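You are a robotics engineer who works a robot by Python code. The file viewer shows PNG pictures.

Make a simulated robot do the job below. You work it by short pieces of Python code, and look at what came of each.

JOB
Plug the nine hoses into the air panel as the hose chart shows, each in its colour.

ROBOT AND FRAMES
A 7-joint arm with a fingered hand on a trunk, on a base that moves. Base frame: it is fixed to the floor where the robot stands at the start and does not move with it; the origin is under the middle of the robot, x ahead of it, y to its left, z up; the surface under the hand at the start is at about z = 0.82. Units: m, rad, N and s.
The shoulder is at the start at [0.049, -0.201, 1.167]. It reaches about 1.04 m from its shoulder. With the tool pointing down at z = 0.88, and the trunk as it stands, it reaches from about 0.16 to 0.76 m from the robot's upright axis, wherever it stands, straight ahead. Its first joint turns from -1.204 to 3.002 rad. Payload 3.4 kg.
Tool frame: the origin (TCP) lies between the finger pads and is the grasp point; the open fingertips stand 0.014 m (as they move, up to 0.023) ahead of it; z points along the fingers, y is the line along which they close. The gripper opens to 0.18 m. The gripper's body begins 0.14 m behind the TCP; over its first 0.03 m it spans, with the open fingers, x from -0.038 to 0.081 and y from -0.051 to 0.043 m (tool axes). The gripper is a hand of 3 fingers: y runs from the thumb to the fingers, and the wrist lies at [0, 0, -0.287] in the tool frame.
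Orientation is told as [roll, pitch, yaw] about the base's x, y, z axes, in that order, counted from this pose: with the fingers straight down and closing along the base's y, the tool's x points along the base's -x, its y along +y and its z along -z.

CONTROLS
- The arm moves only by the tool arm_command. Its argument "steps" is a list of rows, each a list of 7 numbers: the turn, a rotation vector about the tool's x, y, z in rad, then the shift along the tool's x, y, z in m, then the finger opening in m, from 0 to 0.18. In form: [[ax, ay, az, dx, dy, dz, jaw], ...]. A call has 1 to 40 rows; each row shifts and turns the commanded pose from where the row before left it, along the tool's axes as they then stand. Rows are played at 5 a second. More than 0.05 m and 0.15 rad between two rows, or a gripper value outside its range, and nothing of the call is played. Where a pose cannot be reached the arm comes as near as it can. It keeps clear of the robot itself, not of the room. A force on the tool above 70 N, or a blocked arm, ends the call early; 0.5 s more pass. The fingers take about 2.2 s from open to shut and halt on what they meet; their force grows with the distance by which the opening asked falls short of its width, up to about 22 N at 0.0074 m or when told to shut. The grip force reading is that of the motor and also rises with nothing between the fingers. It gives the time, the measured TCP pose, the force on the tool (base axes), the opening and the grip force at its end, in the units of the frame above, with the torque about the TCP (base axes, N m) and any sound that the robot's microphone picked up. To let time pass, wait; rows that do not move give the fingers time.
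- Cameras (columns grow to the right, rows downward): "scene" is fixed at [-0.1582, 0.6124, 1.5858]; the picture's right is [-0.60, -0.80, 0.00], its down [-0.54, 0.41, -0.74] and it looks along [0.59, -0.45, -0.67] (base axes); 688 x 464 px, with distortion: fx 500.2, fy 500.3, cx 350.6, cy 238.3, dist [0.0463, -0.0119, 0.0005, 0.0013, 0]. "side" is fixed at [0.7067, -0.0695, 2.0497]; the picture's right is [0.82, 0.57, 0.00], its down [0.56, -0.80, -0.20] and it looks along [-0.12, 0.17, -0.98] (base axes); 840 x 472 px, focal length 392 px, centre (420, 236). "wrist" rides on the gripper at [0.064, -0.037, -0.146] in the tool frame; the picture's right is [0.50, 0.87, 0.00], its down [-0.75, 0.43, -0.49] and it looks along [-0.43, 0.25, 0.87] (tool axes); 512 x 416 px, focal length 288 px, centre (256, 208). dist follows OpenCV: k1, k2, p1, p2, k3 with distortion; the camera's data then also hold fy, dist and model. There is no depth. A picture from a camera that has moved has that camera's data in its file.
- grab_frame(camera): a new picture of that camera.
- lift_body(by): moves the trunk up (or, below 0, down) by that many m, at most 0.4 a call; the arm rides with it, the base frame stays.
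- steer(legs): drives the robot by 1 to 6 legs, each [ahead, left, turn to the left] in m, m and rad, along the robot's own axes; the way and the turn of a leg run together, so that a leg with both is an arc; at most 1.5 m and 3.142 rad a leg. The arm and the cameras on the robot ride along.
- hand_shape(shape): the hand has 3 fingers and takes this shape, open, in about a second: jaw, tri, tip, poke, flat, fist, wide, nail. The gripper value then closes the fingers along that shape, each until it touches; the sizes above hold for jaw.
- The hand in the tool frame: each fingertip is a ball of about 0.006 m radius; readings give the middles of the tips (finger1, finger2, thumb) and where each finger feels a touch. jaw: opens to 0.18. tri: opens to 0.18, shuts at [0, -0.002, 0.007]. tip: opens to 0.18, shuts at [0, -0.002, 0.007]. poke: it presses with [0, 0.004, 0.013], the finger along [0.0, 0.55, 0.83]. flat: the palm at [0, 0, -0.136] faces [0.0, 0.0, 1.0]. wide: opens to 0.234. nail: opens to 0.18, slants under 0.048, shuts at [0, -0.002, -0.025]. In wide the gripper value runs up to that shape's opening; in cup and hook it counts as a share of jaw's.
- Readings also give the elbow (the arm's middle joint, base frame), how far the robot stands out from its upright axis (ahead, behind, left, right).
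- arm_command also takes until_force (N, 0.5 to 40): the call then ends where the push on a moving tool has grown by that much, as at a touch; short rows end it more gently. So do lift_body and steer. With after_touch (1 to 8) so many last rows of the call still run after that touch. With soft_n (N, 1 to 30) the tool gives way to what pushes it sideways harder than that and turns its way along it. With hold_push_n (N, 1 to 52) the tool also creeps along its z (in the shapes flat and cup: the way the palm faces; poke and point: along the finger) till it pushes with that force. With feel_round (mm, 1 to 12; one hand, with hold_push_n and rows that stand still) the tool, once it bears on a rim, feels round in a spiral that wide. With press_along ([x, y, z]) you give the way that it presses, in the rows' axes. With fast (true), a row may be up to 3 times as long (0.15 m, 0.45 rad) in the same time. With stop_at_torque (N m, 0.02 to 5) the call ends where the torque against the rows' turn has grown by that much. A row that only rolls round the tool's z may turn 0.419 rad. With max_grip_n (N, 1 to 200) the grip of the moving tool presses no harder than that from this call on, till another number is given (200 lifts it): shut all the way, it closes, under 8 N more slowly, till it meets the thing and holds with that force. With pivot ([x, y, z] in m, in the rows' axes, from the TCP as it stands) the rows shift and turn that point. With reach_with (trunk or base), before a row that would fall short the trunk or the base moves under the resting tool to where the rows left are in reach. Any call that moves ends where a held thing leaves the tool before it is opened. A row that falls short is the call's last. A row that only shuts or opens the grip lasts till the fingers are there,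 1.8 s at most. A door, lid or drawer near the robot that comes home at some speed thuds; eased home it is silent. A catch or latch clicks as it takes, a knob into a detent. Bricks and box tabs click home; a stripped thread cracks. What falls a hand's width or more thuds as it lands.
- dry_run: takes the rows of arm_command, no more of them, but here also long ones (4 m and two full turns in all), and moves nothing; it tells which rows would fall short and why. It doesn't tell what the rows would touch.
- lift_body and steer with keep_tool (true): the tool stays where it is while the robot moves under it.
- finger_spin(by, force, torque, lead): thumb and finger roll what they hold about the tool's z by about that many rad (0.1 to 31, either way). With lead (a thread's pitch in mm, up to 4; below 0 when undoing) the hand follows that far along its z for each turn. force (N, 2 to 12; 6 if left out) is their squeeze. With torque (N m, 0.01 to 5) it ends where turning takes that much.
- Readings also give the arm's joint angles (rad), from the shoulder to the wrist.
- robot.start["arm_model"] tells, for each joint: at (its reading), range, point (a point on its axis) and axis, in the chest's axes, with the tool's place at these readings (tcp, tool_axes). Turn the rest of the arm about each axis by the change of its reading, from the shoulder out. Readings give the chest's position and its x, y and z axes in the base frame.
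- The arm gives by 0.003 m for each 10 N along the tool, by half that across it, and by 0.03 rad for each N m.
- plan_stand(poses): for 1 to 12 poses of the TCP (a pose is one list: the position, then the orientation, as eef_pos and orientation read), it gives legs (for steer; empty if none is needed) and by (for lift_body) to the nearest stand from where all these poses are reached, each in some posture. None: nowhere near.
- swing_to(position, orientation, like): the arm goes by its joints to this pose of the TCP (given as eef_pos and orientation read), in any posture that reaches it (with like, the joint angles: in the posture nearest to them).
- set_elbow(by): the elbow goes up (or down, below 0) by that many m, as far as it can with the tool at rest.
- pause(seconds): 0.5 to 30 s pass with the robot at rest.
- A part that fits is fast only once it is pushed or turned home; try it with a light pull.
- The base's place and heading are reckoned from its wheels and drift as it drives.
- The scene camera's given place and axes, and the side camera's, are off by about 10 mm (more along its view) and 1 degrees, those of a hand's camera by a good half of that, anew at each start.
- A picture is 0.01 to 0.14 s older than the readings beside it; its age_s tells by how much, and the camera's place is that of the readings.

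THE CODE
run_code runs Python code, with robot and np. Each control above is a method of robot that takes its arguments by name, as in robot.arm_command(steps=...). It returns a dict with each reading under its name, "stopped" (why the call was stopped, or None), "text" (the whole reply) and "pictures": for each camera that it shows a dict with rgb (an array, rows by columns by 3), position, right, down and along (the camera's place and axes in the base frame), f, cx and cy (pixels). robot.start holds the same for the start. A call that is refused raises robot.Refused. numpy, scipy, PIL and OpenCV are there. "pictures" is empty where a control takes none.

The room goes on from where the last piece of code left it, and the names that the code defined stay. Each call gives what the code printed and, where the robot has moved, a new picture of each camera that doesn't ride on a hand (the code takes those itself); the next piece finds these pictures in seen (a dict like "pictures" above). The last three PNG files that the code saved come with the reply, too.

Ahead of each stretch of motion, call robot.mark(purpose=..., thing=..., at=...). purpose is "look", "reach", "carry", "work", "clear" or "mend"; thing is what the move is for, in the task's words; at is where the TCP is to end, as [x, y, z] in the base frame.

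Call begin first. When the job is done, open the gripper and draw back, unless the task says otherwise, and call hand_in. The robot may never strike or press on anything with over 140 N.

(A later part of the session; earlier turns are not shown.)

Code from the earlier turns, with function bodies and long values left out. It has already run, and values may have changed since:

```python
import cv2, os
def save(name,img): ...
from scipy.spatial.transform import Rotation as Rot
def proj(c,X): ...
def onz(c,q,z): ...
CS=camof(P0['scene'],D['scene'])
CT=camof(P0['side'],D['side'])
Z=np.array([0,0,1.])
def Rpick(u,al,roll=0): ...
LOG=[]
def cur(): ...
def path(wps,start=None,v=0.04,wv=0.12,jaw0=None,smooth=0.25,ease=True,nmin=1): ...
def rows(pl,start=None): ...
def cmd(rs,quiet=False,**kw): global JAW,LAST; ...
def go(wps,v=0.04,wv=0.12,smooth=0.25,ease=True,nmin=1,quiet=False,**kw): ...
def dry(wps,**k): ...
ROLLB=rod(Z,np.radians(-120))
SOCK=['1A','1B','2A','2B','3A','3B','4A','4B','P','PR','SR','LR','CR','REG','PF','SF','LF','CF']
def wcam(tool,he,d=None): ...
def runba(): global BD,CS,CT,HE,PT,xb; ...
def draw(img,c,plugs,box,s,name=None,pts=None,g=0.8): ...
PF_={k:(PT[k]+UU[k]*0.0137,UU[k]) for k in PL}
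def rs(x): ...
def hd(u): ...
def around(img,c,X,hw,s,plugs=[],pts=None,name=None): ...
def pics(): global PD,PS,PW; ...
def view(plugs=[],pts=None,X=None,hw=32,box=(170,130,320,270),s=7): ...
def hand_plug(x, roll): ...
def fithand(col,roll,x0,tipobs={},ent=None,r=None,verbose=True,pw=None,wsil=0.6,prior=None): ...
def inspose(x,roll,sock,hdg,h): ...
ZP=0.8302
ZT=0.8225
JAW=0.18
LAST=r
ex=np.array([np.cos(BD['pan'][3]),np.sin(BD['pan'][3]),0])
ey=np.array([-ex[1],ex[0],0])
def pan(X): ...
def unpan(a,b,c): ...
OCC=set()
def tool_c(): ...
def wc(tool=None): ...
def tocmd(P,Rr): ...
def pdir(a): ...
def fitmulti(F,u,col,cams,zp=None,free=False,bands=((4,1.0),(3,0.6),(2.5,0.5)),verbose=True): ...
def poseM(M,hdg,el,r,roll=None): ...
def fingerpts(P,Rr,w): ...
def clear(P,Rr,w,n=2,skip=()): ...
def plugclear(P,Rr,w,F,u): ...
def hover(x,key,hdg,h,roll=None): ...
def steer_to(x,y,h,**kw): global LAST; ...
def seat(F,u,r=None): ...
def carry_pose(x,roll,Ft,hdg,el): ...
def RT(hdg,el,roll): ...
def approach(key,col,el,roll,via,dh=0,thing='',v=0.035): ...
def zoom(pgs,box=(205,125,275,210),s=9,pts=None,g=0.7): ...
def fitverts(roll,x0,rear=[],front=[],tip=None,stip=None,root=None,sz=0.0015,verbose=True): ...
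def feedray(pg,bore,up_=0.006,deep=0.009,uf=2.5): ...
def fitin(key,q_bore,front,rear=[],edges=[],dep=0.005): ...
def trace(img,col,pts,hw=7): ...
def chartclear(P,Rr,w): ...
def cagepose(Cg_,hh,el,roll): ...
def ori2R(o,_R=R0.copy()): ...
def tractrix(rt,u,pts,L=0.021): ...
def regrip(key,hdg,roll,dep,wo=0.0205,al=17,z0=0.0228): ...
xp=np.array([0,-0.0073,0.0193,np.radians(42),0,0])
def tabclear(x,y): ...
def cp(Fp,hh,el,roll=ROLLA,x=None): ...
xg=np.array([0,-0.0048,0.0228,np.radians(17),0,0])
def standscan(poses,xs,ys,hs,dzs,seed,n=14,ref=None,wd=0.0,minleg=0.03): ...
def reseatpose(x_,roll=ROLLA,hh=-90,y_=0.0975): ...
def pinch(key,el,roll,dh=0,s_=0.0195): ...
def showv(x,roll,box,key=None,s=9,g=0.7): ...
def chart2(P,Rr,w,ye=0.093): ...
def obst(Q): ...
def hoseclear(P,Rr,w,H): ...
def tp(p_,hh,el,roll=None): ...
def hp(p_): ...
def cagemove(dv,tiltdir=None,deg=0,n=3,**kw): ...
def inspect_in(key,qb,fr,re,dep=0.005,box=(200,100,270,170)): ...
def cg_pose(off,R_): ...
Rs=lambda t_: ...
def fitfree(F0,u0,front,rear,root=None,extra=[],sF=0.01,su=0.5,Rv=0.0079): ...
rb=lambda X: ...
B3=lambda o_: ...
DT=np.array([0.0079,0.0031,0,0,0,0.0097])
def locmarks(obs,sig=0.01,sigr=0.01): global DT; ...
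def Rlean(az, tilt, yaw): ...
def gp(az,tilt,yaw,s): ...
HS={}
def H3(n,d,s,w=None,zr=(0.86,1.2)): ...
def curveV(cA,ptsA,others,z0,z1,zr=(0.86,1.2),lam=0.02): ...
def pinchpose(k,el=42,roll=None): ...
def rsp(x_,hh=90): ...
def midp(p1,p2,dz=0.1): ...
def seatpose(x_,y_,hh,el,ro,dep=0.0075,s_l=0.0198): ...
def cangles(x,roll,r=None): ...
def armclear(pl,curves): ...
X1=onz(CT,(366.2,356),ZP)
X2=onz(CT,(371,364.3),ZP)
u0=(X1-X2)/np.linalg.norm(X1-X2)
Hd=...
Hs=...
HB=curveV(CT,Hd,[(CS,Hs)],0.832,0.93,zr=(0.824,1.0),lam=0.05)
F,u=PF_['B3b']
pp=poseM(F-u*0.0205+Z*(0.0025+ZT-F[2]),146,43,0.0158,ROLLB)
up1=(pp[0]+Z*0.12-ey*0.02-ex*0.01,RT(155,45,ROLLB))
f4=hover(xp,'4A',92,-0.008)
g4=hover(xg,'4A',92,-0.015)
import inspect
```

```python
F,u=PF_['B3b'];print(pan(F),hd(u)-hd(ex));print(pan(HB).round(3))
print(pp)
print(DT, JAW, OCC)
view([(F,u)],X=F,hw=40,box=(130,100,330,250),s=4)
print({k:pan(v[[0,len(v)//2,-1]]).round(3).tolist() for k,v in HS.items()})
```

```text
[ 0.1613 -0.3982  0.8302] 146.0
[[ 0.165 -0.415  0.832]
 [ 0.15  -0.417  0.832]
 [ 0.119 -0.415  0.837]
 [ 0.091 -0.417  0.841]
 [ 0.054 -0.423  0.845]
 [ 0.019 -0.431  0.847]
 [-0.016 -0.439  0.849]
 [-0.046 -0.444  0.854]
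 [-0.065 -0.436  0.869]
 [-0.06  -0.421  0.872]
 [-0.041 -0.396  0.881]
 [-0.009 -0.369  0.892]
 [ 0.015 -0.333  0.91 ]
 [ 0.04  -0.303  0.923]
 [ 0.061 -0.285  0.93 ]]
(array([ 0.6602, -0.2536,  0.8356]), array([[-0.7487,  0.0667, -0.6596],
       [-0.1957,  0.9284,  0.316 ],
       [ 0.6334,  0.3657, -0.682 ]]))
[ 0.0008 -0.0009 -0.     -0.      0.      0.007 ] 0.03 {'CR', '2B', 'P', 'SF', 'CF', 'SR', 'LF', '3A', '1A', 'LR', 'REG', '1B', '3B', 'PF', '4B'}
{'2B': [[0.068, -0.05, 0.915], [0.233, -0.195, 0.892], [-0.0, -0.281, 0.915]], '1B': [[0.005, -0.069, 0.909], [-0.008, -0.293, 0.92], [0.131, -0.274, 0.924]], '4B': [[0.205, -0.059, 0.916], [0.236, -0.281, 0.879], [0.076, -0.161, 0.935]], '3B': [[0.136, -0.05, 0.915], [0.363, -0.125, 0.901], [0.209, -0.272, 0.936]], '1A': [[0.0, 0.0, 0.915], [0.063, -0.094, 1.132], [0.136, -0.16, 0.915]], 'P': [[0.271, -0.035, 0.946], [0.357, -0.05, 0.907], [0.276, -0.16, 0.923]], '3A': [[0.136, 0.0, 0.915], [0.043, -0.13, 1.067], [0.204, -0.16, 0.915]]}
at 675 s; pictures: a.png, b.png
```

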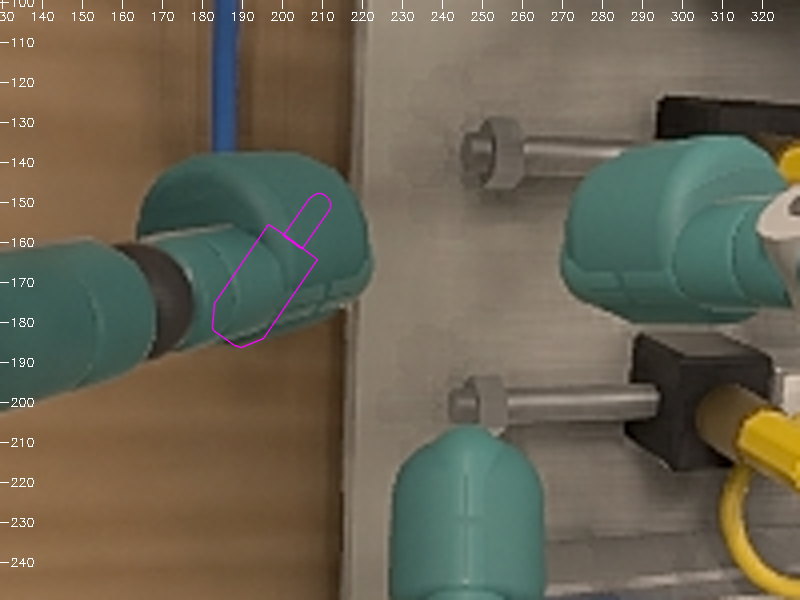

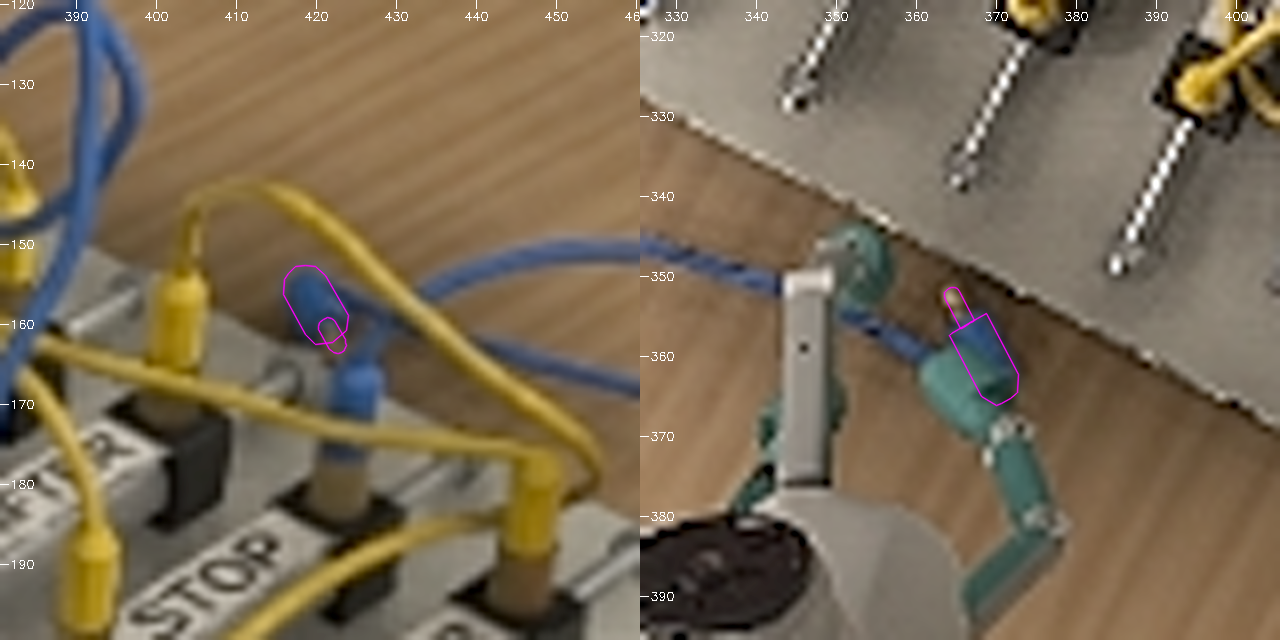

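```python
print({k:pan(v).round(4).tolist() for k,v in PT.items() if k not in SOCK})
Pb,Rb=tool_c();PWb=PW;print(proj(wc(),PT['s3']))
robot.mark(purpose='reach',thing='free plug of the blue hose from STOP FRONT',at=[float(v) for v in pp[0]])
r=steer_to(0.12,-0.05,0.47,keep_tool=True)
pics();print((1000*(tool_c()[0]-Pb)).round(1),Rot.from_matrix(tool_c()[1]@Rb.T).as_rotvec().round(4),r['joint angles'])
save('a.png',np.hstack([draw(PWb['rgb'],wcam((Pb,Rb),HE),[],(200,240,310,300),6,None,[PT['s3']]),draw(PW['rgb'],wc(),[],(200,240,310,300),6,None,[PT['s3']])]))
```

```text
{'s1': [-0.045, 0.0984, 0.8301], 's2': [0.2968, 0.0984, 0.8301], 's3': [0.2968, -0.3686, 0.8301], 's4': [-0.045, -0.3686, 0.8301], 'B1a': [-0.0361, -0.4645, 0.8305], 'B1at': [-0.03, -0.4365, 0.8305], 'B1ae': [-0.0398, -0.4815, 0.8305], 'B1b': [0.0027, -0.473, 0.8305], 'B1bt': [0.0079, -0.4448, 0.8305], 'B1be': [-0.0003, -0.49, 0.8305], 'B2a': [0.0482, -0.4419, 0.8305], 'B2at': [0.0486, -0.4132, 0.8305], 'B2ae': [0.048, -0.4592, 0.8305], 'B2b': [0.0891, -0.4418, 0.8305], 'B2bt': [0.0886, -0.4132, 0.8305], 'B2be': [0.0894, -0.4592, 0.8305], 'B3a': [0.1209, -0.4358, 0.8305], 'B3at': [0.1218, -0.4071, 0.8305], 'B3ae': [0.1204, -0.4531, 0.8305], 'B3b': [0.1608, -0.4373, 0.8305], 'B3bt': [0.1623, -0.4086, 0.8305], 'B3be': [0.1599, -0.4546, 0.8305], 'B4a': [0.202, -0.4626, 0.8305], 'B4at': [0.2066, -0.4342, 0.8305], 'B4ae': [0.1993, -0.4797, 0.8305], 'B4b': [0.2413, -0.4688, 0.8305], 'B4bt': [0.2457, -0.4405, 0.8305], 'B4be': [0.2387, -0.486, 0.8305], 'Ra': [-0.0406, 0.2036, 0.8305], 'Rat': [-0.0303, 0.1769, 0.8305], 'Rae': [-0.0468, 0.2198, 0.8305], 'Rb': [-0.0026, 0.2179, 0.8305], 'Rbt': [0.0072, 0.191, 0.8305], 'Rbe': [-0.0086, 0.2342, 0.8305], 'Y1a': [0.0552, 0.2292, 0.8305], 'Y1at': [0.0635, 0.2017, 0.8305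], 'Y1ae': [0.0502, 0.2458, 0.8305], 'Y1b': [0.0937, 0.24, 0.8305], 'Y1bt': [0.1016, 0.2124, 0.8305], 'Y1be': [0.089, 0.2566, 0.8305], 'Y2a': [0.1172, 0.1585, 0.8305], 'Y2at': [0.1163, 0.1299, 0.8305], 'Y2ae': [0.1177, 0.1758, 0.8305], 'Y2b': [0.1569, 0.1566, 0.8305], 'Y2bt': [0.1563, 0.1279, 0.8305], 'Y2be': [0.1573, 0.1739, 0.8305], 'Y3a': [0.1972, 0.2825, 0.8305], 'Y3at': [0.1825, 0.2578, 0.8305], 'Y3ae': [0.206, 0.2974, 0.8305], 'Y3b': [0.2316, 0.2618, 0.8305], 'Y3bt': [0.2163, 0.2375, 0.8305], 'Y3be': [0.2409, 0.2764, 0.8305], 'Y4a': [0.4041, 0.2114, 0.8305], 'Y4at': [0.4013, 0.1828, 0.8305], 'Y4ae': [0.4058, 0.2286, 0.8305], 'Y4b': [0.4439, 0.2068, 0.8305], 'Y4bt': [0.4414, 0.1782, 0.8305], 'Y4be': [0.4455, 0.2241, 0.8305]}
[225.6981 270.6857]
t 678.1 p [0.632, -0.2494, 0.9898] o [0.2, 0.331, -0.252] F [-0.4, 0.6, 0.0] T [0.01, 0.01, 0.0] w 0.0306 g 0.1 stop None
  q [1.33, 1.634, -1.349, 2.119, 1.939, -1.463, -0.356] tips [[0.0193, 0.0109, 0.0073], [-0.0196, 0.0109, 0.0069], [0.0002, -0.022, 0.0059]]
base [0.1242, -0.0504, 0.467]
[ 0.8 -0.1  0.2] [-0.0018  0.0005  0.0007] [1.33, 1.634, -1.349, 2.119, 1.939, -1.463, -0.356]
at 678 s; pictures: scene, side, a.png
```

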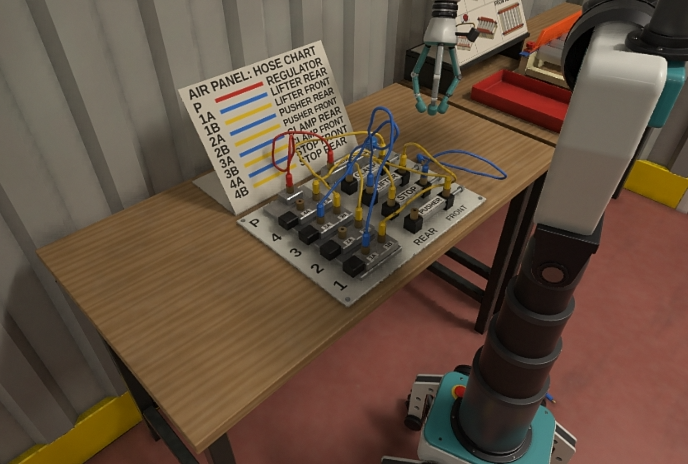

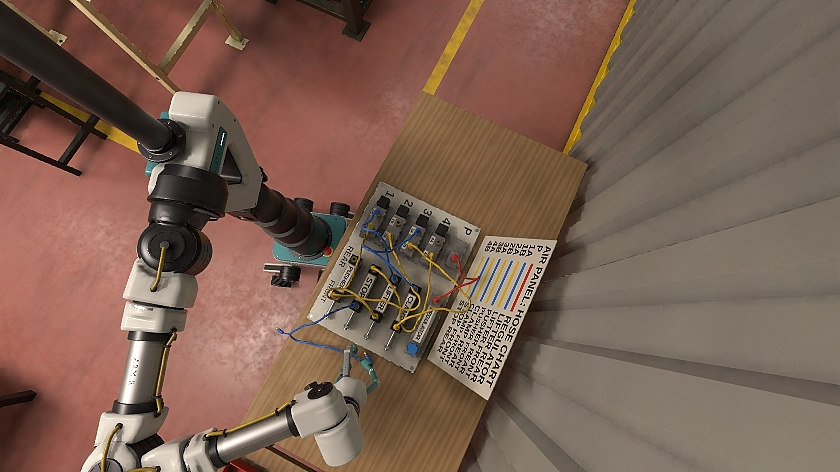

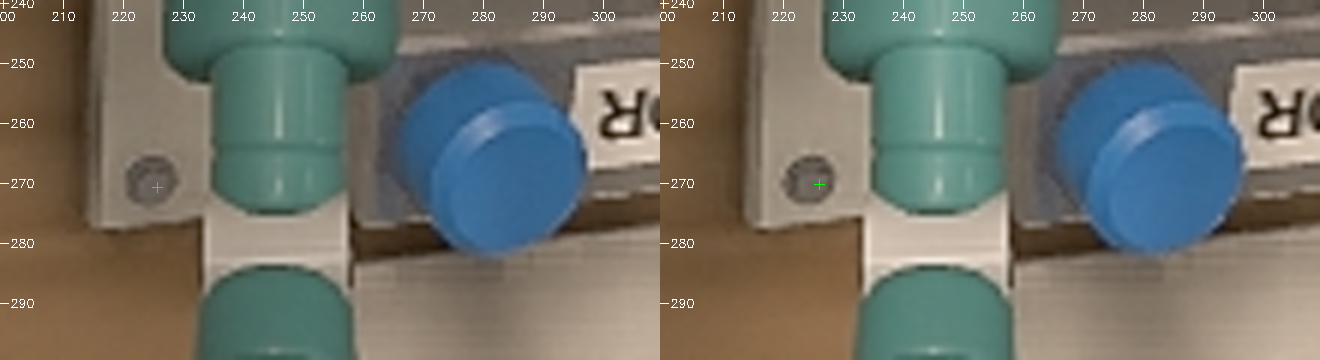

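```python
g=robot.grab_frame(camera='wrist');print({k:g.get(k) for k in ('eef_pos','orientation','robot x, y, heading')});print(g['pictures']['wrist']['position'],wcam(cur(),HE)['t'],PWb['position'])
locmarks({'s3':(224.3,269.6)},sig=0.005,sigr=0.002)
F,u=PF_['B3b'];hh=146
P1,R1=tocmd(*poseM(F-u*0.019+Z*0.006,hh,43,0.021,ROLLB))
w=[(P1+Z*0.04-u*0.012,R1,0.03),(P1,R1,0.03)]
dry(w,v=0.035);pl=path(w,v=0.035)
print([clear(p+DT[:3],R,j,1) for p,R,j in pl[-4:]]);print(hoseclear(P1+DT[:3],R1,0.03,HB),plugclear(P1+DT[:3],R1,0.03,F,u));print(armclear(pl,[HS['1A'],HS['3A']]))
```

```text
{'eef_pos': None, 'orientation': None, 'robot x, y, heading': None}
[ 0.5998 -0.3091  1.1382] [ 0.6028 -0.3015  1.1361] [ 0.5997 -0.3085  1.1374]
DT [ 1.5  1.4  0.   0.  -0.   7. ] [[0.0, 0.0]]
8 every row is in reach
fingertips at the last pose, as now bent (base frame): [[0.638, -0.246, 0.86], [0.666, -0.238, 0.836], [0.65, -0.273, 0.836]]
[[(54.7, 'rod3', 'f2', 0)], [(34.5, 'plate', 'f2', 0)], [(17.2, 'plate', 'f2', 0)], [(7.7, 'table', 'f2', 0)]]
[24.2 21.7  0.9] [16.1  5.6  5.7]
[(0.48, 0.377), (0.51, 0.375), (0.47, 0.374), (0.43, 0.373), (0.39, 0.372), (0.38, 0.365), (0.42, 0.355), (0.44, 0.351)]
at 678 s; pictures: scene, side
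```

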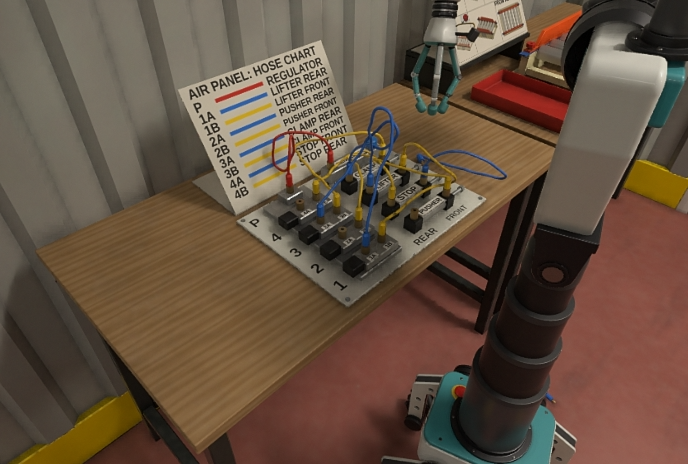

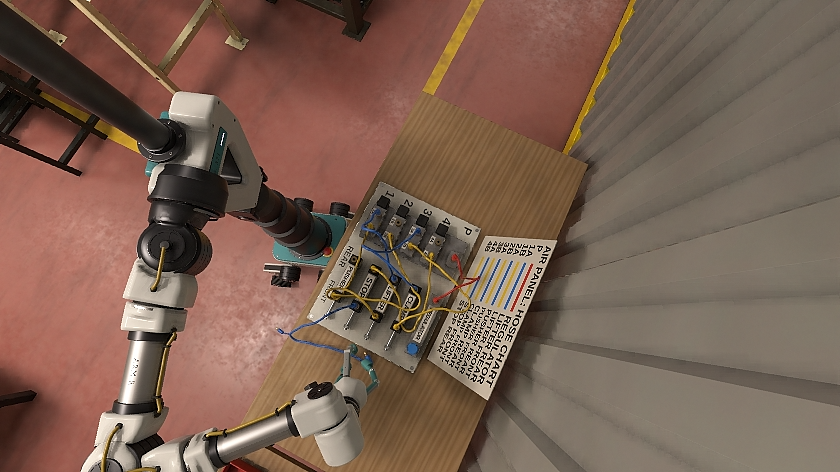

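```python
F0_,u0_=PF_['B3b']
P1,R1=tocmd(*poseM(F-u*0.019+Z*0.009,hh,43,0.022,ROLLB))
robot.mark(purpose='reach',thing='free plug of the blue hose from STOP FRONT',at=[float(v) for v in P1])
r=go([(P1+Z*0.04-u*0.012,R1,0.032),(P1,R1,0.032)],v=0.035,quiet=True);print((1000*(cur()[0]-P1)).round(1),r['contact_force'],r['robot x, y, heading'])
pics();zoom([(F,u)],box=(195,110,315,230),s=6,pts=[unpan(v,-0.3795,0.829) for v in np.arange(0.09,0.22,0.01)])
save('b.png',cv2.resize(PW['rgb'],None,fx=2,fy=2,interpolation=cv2.INTER_CUBIC))
```

```text
[-1.8  0.5 -0.3] [-0.5, 0.8, -0.6] [0.1242, -0.0505, 0.467]
at 680 s; pictures: scene, side, a.png, b.png
```

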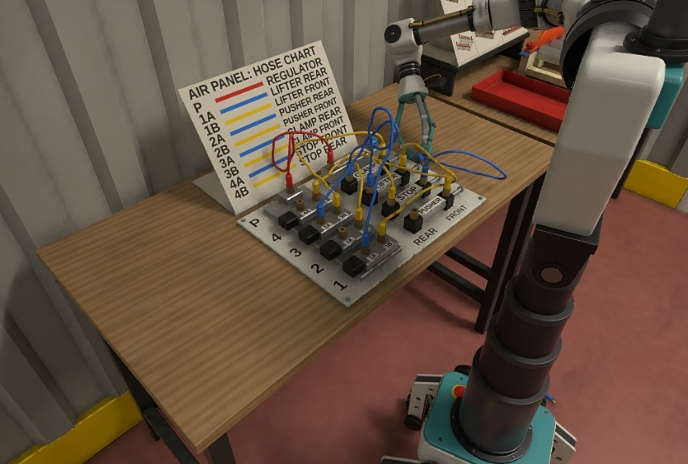

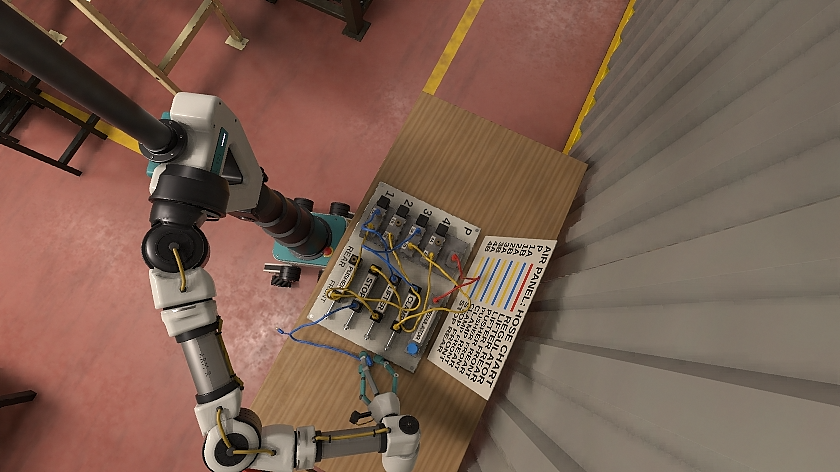

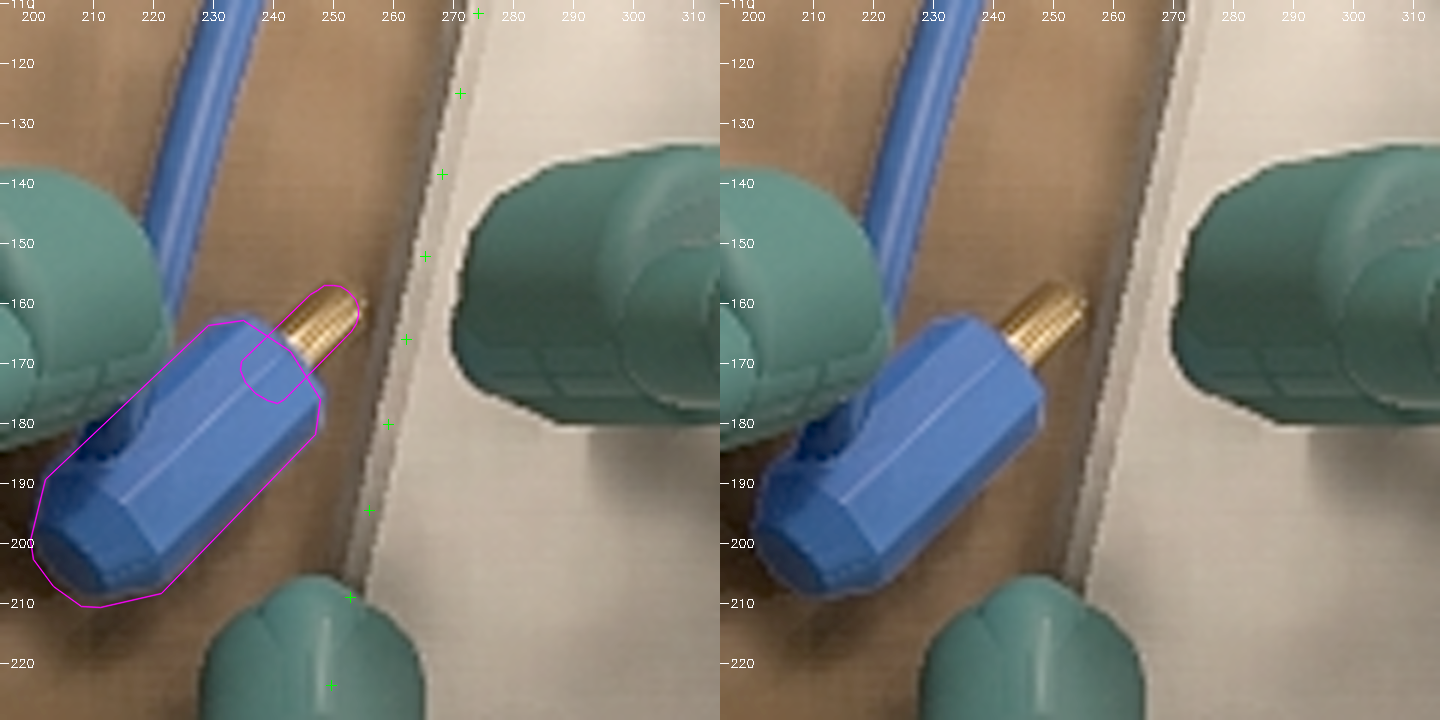

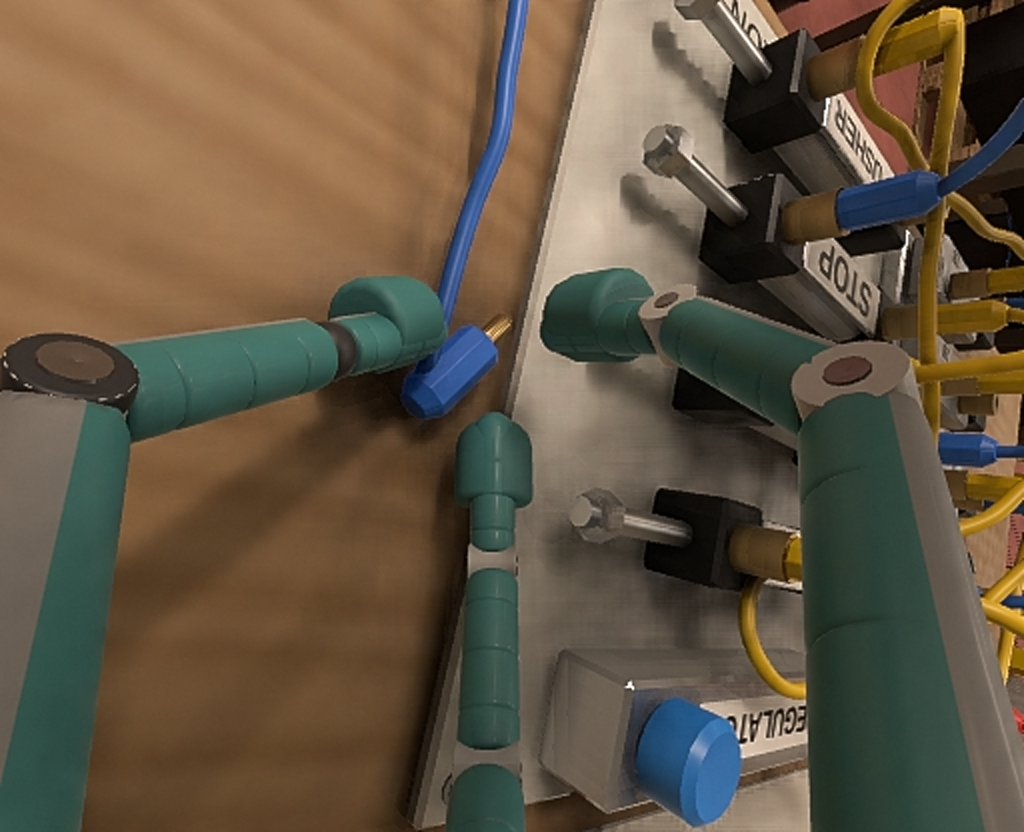

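```python
M=F-u*0.0205
def pm(z,w): return (*tocmd(*poseM(M+Z*(z+ZT-M[2]),hh,43,w/2+0.006,ROLLB)),w)
r=go([pm(0.009,0.032),pm(0.0038,0.030)],v=0.005,ease=False,smooth=0,max_grip_n=4,quiet=True);print('down F',r['contact_force']);seat(F-DT[:3],u)
pics();zoom([(F,u)],box=(185,120,305,240),s=6)
```

```text
down F [-0.8, -0.1, 4.4]
  s [-0.6 22.9 21.9] d [-21.1   3.1   3.1] lat [ -0.2  19.  -19.2]
at 681 s; pictures: scene, side, a.png
```

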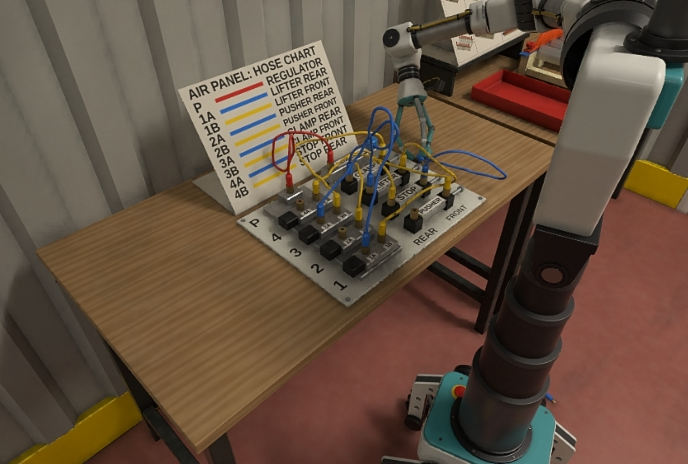

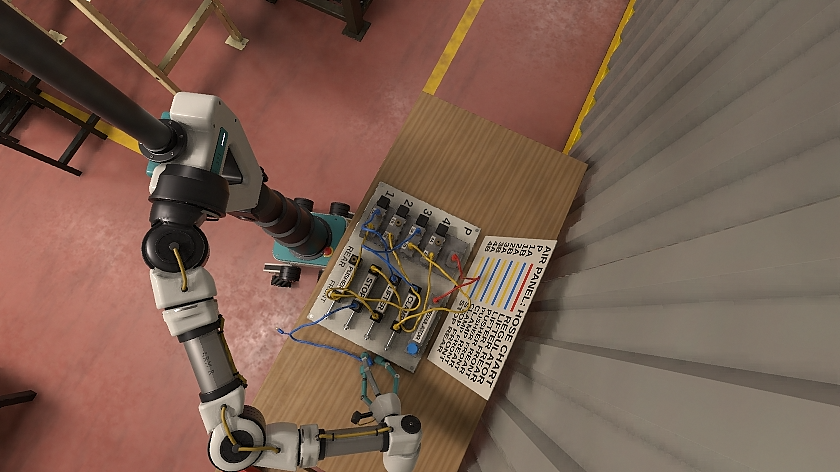

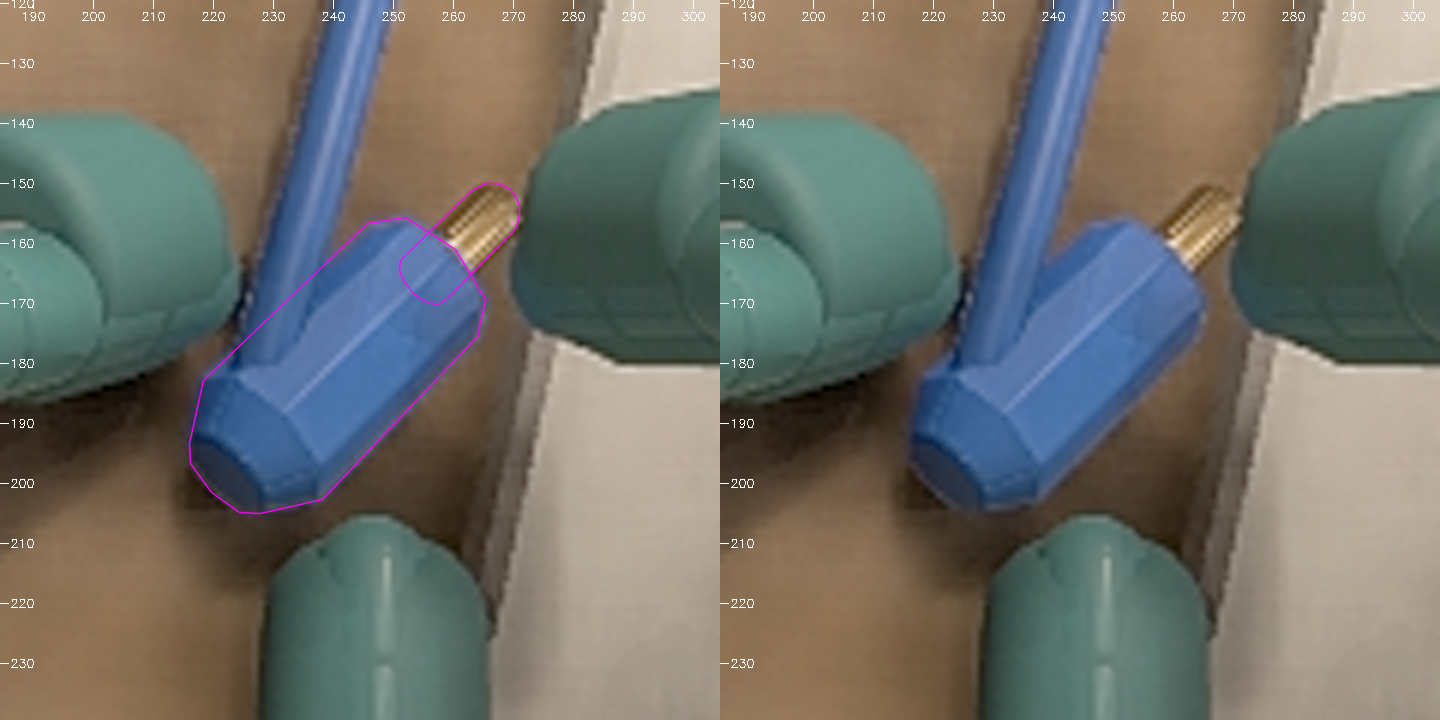

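```python
M=F-u*0.0198
pl=[pm(0.0042,0.027),pm(0.0042,0.024),pm(0.004,0.0212),(*pm(0.0038,0.016)[:2],0.016),(*pm(0.0036,0.014)[:2],0.012),(*pm(0.0036,0.014)[:2],0.012)]
r=cmd(rows(pl),quiet=True,max_grip_n=4);print(r['gripper_width'],r['grasp_force'],r['contact_force'],[l for l in r['text'].split('\n') if 'touch' in l],r['fingertips']);seat(F-DT[:3],u)
pics();zoom([(F,u)],box=(185,120,305,240),s=6)
```

```text
0.0182 4.3 [-1.7, -1.5, 7.5] ['touch: [[0.0079, 0.0047, 0.0119], [-0.0086, 0.0042, 0.0057], [-0.0029, -0.0104, 0.0098]]'] [[0.0091, 0.0052, 0.0062], [-0.0107, 0.0095, 0.0072], [0.0002, -0.012, 0.006]]
  s [ 9.5 19.  20.8] d [-8.3  3.4  3.4] lat [ -0.2  13.3 -10.7]
at 683 s; pictures: scene, side, a.png
```

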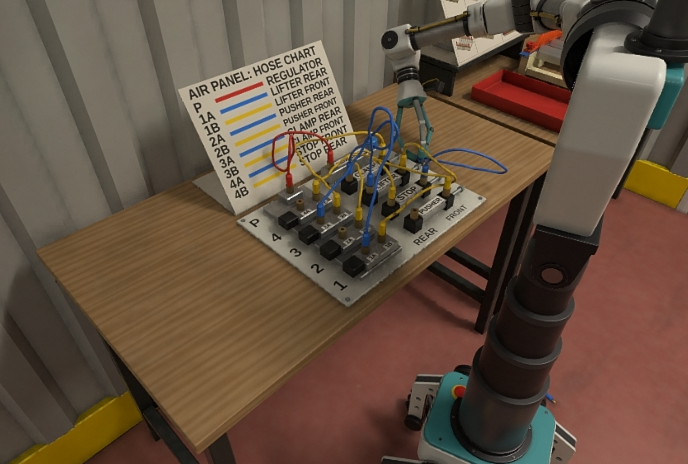

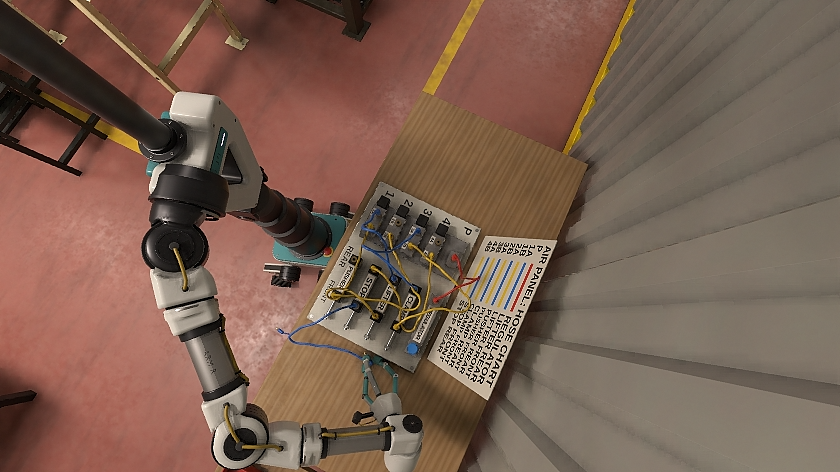

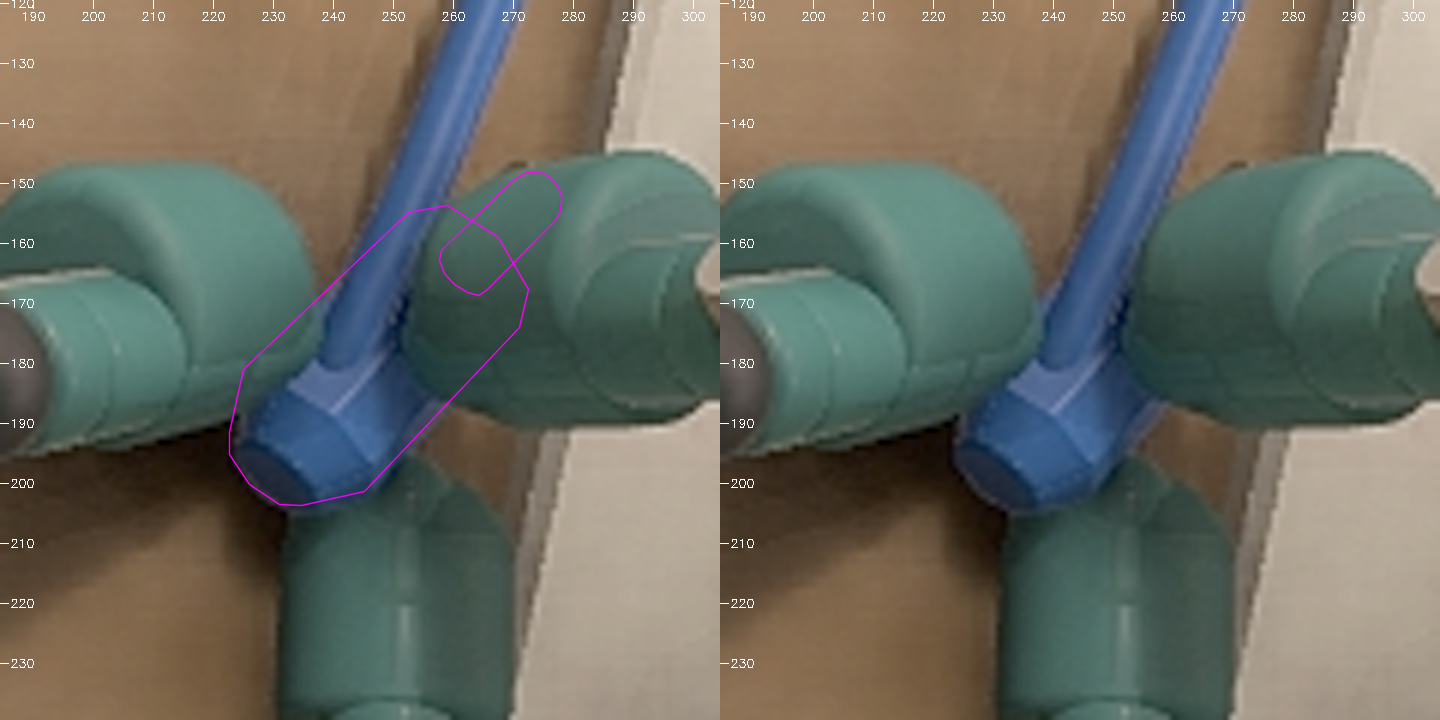

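```python
n=0
for i,r_ in enumerate(LOG):
    try:
        if abs(r_['eef_pos'][2]-0.833)<0.006 and r_['gripper_width']<0.021 and r_['grasp_force']>2.5:
            print(i,r_['clock'],r_['gripper_width'],r_['grasp_force'],r_['contact_force'],round(r_['eef_pos'][2],4),r_['fingertips'],'->',LOG[i+1]['fingertips'] if i+1<len(LOG) else '',LOG[i+1]['gripper_width'] if i+1<len(LOG) else '')
    except Exception as e: pass
view([(F,u)],X=F,hw=24,box=(190,120,310,240),s=6)
```

```text
9 22.6 0.0133 7.0 [0.7, -0.2, 3.3] 0.8382 [[0.0075, 0.0056, 0.0062], [-0.0121, 0.0079, 0.0078], [-0.0001, -0.0109, 0.0056]] -> [[0.0064, 0.0037, 0.0059], [-0.0123, 0.008, 0.0073], [-0.0004, -0.0128, 0.0072]] 0.0133
19 43.4 0.0184 4.5 [0.8, 0.8, 2.8] 0.8371 [[0.01, 0.0063, 0.005], [-0.0122, 0.0083, 0.007], [0.0004, -0.013, 0.0067]] -> [[0.0067, 0.0037, 0.0046], [-0.0119, 0.0065, 0.0071], [-0.0005, -0.0138, 0.0063]] 0.0172
30 72.5 0.0179 6.7 [-0.4, -0.8, 7.2] 0.8372 [[0.0131, 0.0065, 0.0063], [-0.0073, 0.0059, 0.0063], [0.0003, -0.0144, 0.0068]] -> [[0.0131, 0.0065, 0.0063], [-0.0073, 0.0059, 0.0063], [-0.0004, -0.0143, 0.0059]] 0.0184
31 73.3 0.0184 6.8 [-1.5, -1.6, 6.5] 0.837 [[0.0131, 0.0065, 0.0063], [-0.0073, 0.0059, 0.0063], [-0.0004, -0.0143, 0.0059]] -> [[0.0095, 0.0072, 0.0063], [-0.0078, 0.0046, 0.0065], [-0.0004, -0.0136, 0.0059]] 0.0183
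50 118.2 0.0203 4.8 [0.0, -0.7, 3.3] 0.8372 [[0.0104, 0.0053, 0.0061], [-0.0112, 0.0071, 0.0055], [0.0001, -0.0142, 0.0063]] -> [[0.0099, 0.0049, 0.0067], [-0.0112, 0.0071, 0.0055], [0.0006, -0.0149, 0.006]] 0.0185
57 128.9 0.0197 14.6 [-0.1, 0.6, -0.5] 0.8314 [[0.0082, 0.0068, 0.0048], [-0.0091, 0.0045, 0.0045], [-0.0006, -0.0129, 0.0051]] -> [[0.0101, 0.0047, 0.0056], [-0.0082, 0.0043, 0.0045], [0.0001, -0.0133, 0.0054]] 0.0198
69 156.8 0.0153 3.5 [-0.1, 2.2, 4.4] 0.8346 [[0.0132, 0.0029, 0.0069], [-0.0122, 0.0059, 0.0073], [0.0, -0.0113, 0.0058]] -> [[0.0121, 0.0045, 0.007], [-0.0122, 0.005, 0.0065], [-0.0003, -0.0096, 0.006]] 0.0139
74 162.7 0.0171 4.3 [0.7, 0.4, 1.4] 0.8384 [[0.0107, 0.0042, 0.007], [-0.0113, 0.006, 0.0064], [0.0003, -0.0153, 0.0068]] -> [[0.0094, 0.0032, 0.007], [-0.011, 0.0047, 0.0072], [0.0003, -0.0136, 0.0059]] 0.016
99 214.9 0.0165 4.0 [-1.0, 0.0, 3.6] 0.8348 [[0.0121, 0.0038, 0.007], [-0.0122, 0.006, 0.0073], [0.0002, -0.0135, 0.0058]] -> [[0.0121, 0.0038, 0.007], [-0.0122, 0.006, 0.0073], [0.0005, -0.0113, 0.0067]] 0.0152
102 219.0 0.017 6.5 [-1.4, 1.5, 3.6] 0.8365 [[0.0102, 0.003, 0.0075], [-0.0088, 0.0049, 0.0067], [0.0001, -0.0162, 0.0068]] -> [[0.01, 0.0032, 0.0057], [-0.0088, 0.0049, 0.0067], [0.0007, -0.0137, 0.0062]] 0.0172
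114 250.3 0.0145 5.3 [-0.2, 0.5, 0.6] 0.8388 [[0.0112, 0.0052, 0.0068], [-0.0128, 0.0052, 0.007], [-0.0005, -0.0111, 0.0054]] -> [[0.0173, 0.0087, 0.0067], [-0.0167, 0.009, 0.0075], [-0.0003, -0.02, 0.0075]] 0.0262
133 283.9 0.0186 4.2 [-0.7, 0.4, 1.8] 0.8364 [[0.0133, 0.0061, 0.0057], [-0.0119, 0.0049, 0.0069], [-0.0003, -0.0114, 0.0054]] -> [[0.0138, 0.0057, 0.0066], [-0.0118, 0.0052, 0.0068], [-0.0008, -0.0111, 0.0053]] 0.0182
136 289.1 0.0167 6.1 [0.1, 2.4, 0.3] 0.8356 [[0.0096, 0.0062, 0.0065], [-0.0081, 0.0059, 0.0067], [0.0007, -0.017, 0.0066]] -> [[0.0086, 0.0053, 0.0075], [-0.0069, 0.0033, 0.0057], [0.0, -0.0163, 0.0055]] 0.0164
170 371.4 0.016 3.7 [0.9, 0.2, 0.9] 0.8361 [[0.012, 0.0054, 0.0068], [-0.012, 0.0053, 0.0063], [-0.0001, -0.0109, 0.0058]] -> [[0.012, 0.0054, 0.0068], [-0.012, 0.0053, 0.0063], [-0.0002, -0.0096, 0.0046]] 0.016
173 376.0 0.0169 5.9 [-0.9, 2.5, 2.1] 0.8355 [[0.0101, 0.0063, 0.0074], [-0.0101, 0.0051, 0.0063], [0.0, -0.0157, 0.0069]] -> [[0.0104, 0.004, 0.0068], [-0.0087, 0.0039, 0.0059], [0.0001, -0.0153, 0.0064]] 0.0162
197 427.5 0.0163 4.0 [0.4, -1.6, 3.9] 0.8367 [[0.0081, 0.005, 0.0062], [-0.0115, 0.0082, 0.0078], [-0.0003, -0.0129, 0.0059]] -> [[0.0082, 0.0047, 0.0055], [-0.0115, 0.0071, 0.0062], [0.0003, -0.0136, 0.0069]] 0.0157
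211 452.3 0.0144 3.8 [-0.4, 0.8, 1.0] 0.8369 [[0.0121, 0.0048, 0.0072], [-0.0116, 0.0058, 0.0063], [0.0, -0.0115, 0.006]] -> [[0.0116, 0.0066, 0.0068], [-0.0123, 0.0077, 0.0067], [-0.0001, -0.0102, 0.0057]] 0.0136
219 476.0 0.0181 3.9 [-0.1, 0.0, 1.8] 0.8358 [[0.012, 0.0053, 0.0055], [-0.0108, 0.0046, 0.0053], [0.0001, -0.012, 0.0059]] -> [[0.0116, 0.0046, 0.0068], [-0.0108, 0.0046, 0.0053], [0.0001, -0.0111, 0.0068]] 0.0161
222 481.4 0.0138 5.9 [-0.2, 0.1, 4.1] 0.8377 [[0.0089, 0.0054, 0.0073], [-0.0103, 0.0048, 0.0077], [-0.0002, -0.0159, 0.0074]] -> [[0.0085, 0.0054, 0.0073], [-0.0098, 0.0051, 0.0055], [-0.0003, -0.0142, 0.0065]] 0.0156
255 574.7 0.0188 4.0 [-1.3, -1.3, 3.7] 0.8351 [[0.0083, 0.0049, 0.0056], [-0.0119, 0.0084, 0.0059], [-0.0004, -0.0131, 0.0061]] -> [[0.008, 0.0041, 0.0055], [-0.0082, 0.0093, 0.0059], [-0.0004, -0.0131, 0.0061]] 0.0172
264 586.6 0.0166 6.7 [2.5, -3.0, 1.9] 0.8378 [[0.014, 0.0074, 0.0075], [-0.0091, 0.0035, 0.0071], [-0.001, -0.0159, 0.006]] -> [[0.0132, 0.0062, 0.0064], [-0.0073, 0.0032, 0.0074], [-0.0002, -0.0142, 0.0062]] 0.0164
276 615.8 0.019 4.1 [0.2, -0.4, 4.7] 0.8353 [[0.0102, 0.0062, 0.0063], [-0.0124, 0.0093, 0.0058], [0.0002, -0.0119, 0.0063]] -> [[0.0081, 0.0044, 0.0062], [-0.0119, 0.0094, 0.0068], [-0.0004, -0.0125, 0.0065]] 0.016
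293 652.0 0.0148 3.8 [0.0, -1.5, 3.5] 0.8365 [[0.0087, 0.0052, 0.0059], [-0.0109, 0.0092, 0.0076], [0.0002, -0.0118, 0.0071]] -> [[0.0078, 0.0052, 0.0063], [-0.0119, 0.0089, 0.0069], [0.0002, -0.0118, 0.0071]] 0.0145
296 656.8 0.0121 4.9 [1.2, -0.9, 1.7] 0.8374 [[0.0135, 0.0083, 0.0076], [-0.0102, 0.0064, 0.0068], [-0.0011, -0.0092, 0.0068]] -> [[0.0138, 0.0067, 0.0074], [-0.009, 0.007, 0.0066], [-0.0004, -0.0086, 0.006]] 0.0137
308 683.1 0.0182 4.3 [-1.7, -1.5, 7.5] 0.8351 [[0.0091, 0.0052, 0.0062], [-0.0107, 0.0095, 0.0072], [0.0002, -0.012, 0.006]] ->
at 683 s; pictures: a.png, b.png
```

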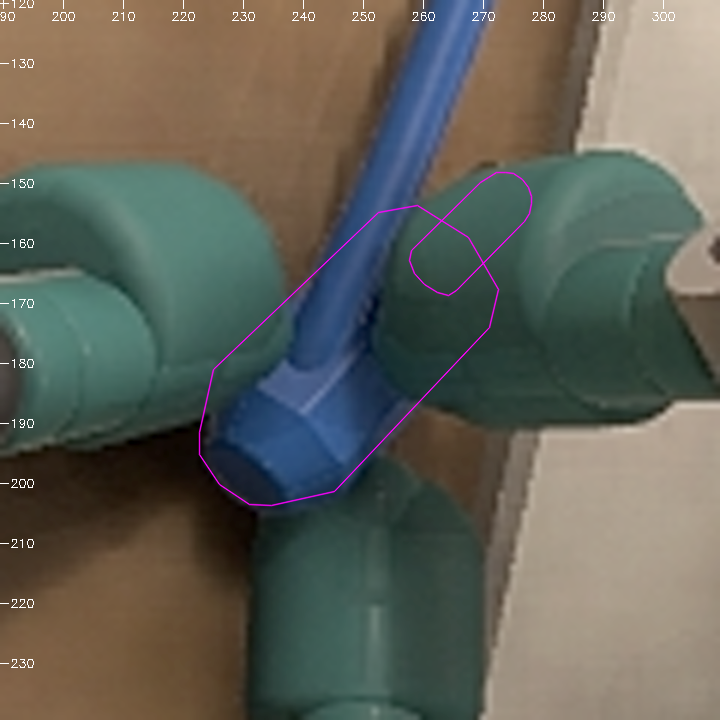

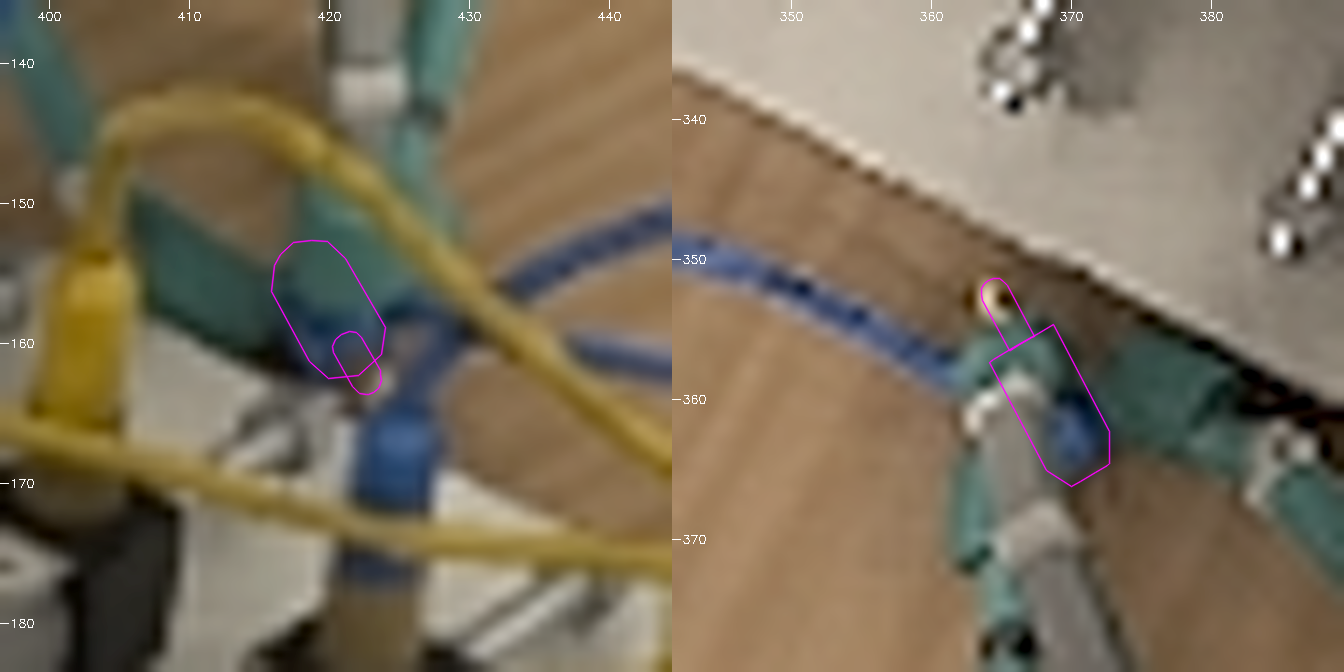

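```python
a,A=tool_c();xh=np.r_[ROLLB@(A.T@(F-a)),np.radians(43),0,0]
a0,A0=cur()
Pl,Rl=carry_pose(xh,ROLLB,unpan(0.175,-0.385,0.965),146,44)
robot.mark(purpose='carry',thing='blue plug to socket 4A',at=[float(v) for v in tocmd(*hover(xh,'4A',91,0.016))[0]])
w=[(a0+Z*0.016,A0,0.012),(Pl,Rl,0.012)]
r=dry(w,v=0.025);assert 'every row' in r['text']
r=go(w,v=0.025,quiet=True);print(r['gripper_width'],r['grasp_force'],r['contact_force'],r['fingertips'],[l for l in r['text'].split('\n') if 'touch' in l],r['joint angles'])
pics();xh=fithand('B',ROLLB,xh);showv(xh,ROLLB,(200,125,300,225),s=7)
save('b.png',np.hstack([around(PS['rgb'],CS,unpan(0.1,-0.33,0.93),70,5),around(PD['rgb'],CT,unpan(0.1,-0.33,0.93),70,5)]))
save('c.png',cv2.resize(PW['rgb'],None,fx=2,fy=2,interpolation=cv2.INTER_CUBIC))
```

```text
8 every row is in reach
fingertips at the last pose, as now bent (base frame): [[0.661, -0.236, 0.973], [0.676, -0.229, 0.961], [0.667, -0.25, 0.961]]
0.015 3.0 [1.2, -0.2, 0.1] [[0.0069, 0.0039, 0.0063], [-0.0107, 0.0095, 0.0072], [-0.0001, -0.0138, 0.007]] ['touch: [[0.0034, 0.0024, 0.0089], [-0.0091, 0.0036, 0.0065], [-0.002, -0.0088, 0.0071]]'] [1.314, 1.274, -1.408, 1.459, 2.224, -1.815, -0.934]
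x mm [-2.1 -5.6 25.1] al,yaw,spin [ 29.6 -10.1  13.6] tip [ -4.8 -12.9  37.9] sil 0.29 313 tipres [] [] d [11.3 11.9 13.6] stations [15.3 23.  19.9]
at 686 s; pictures: scene, side, a.png, b.png, c.png
```

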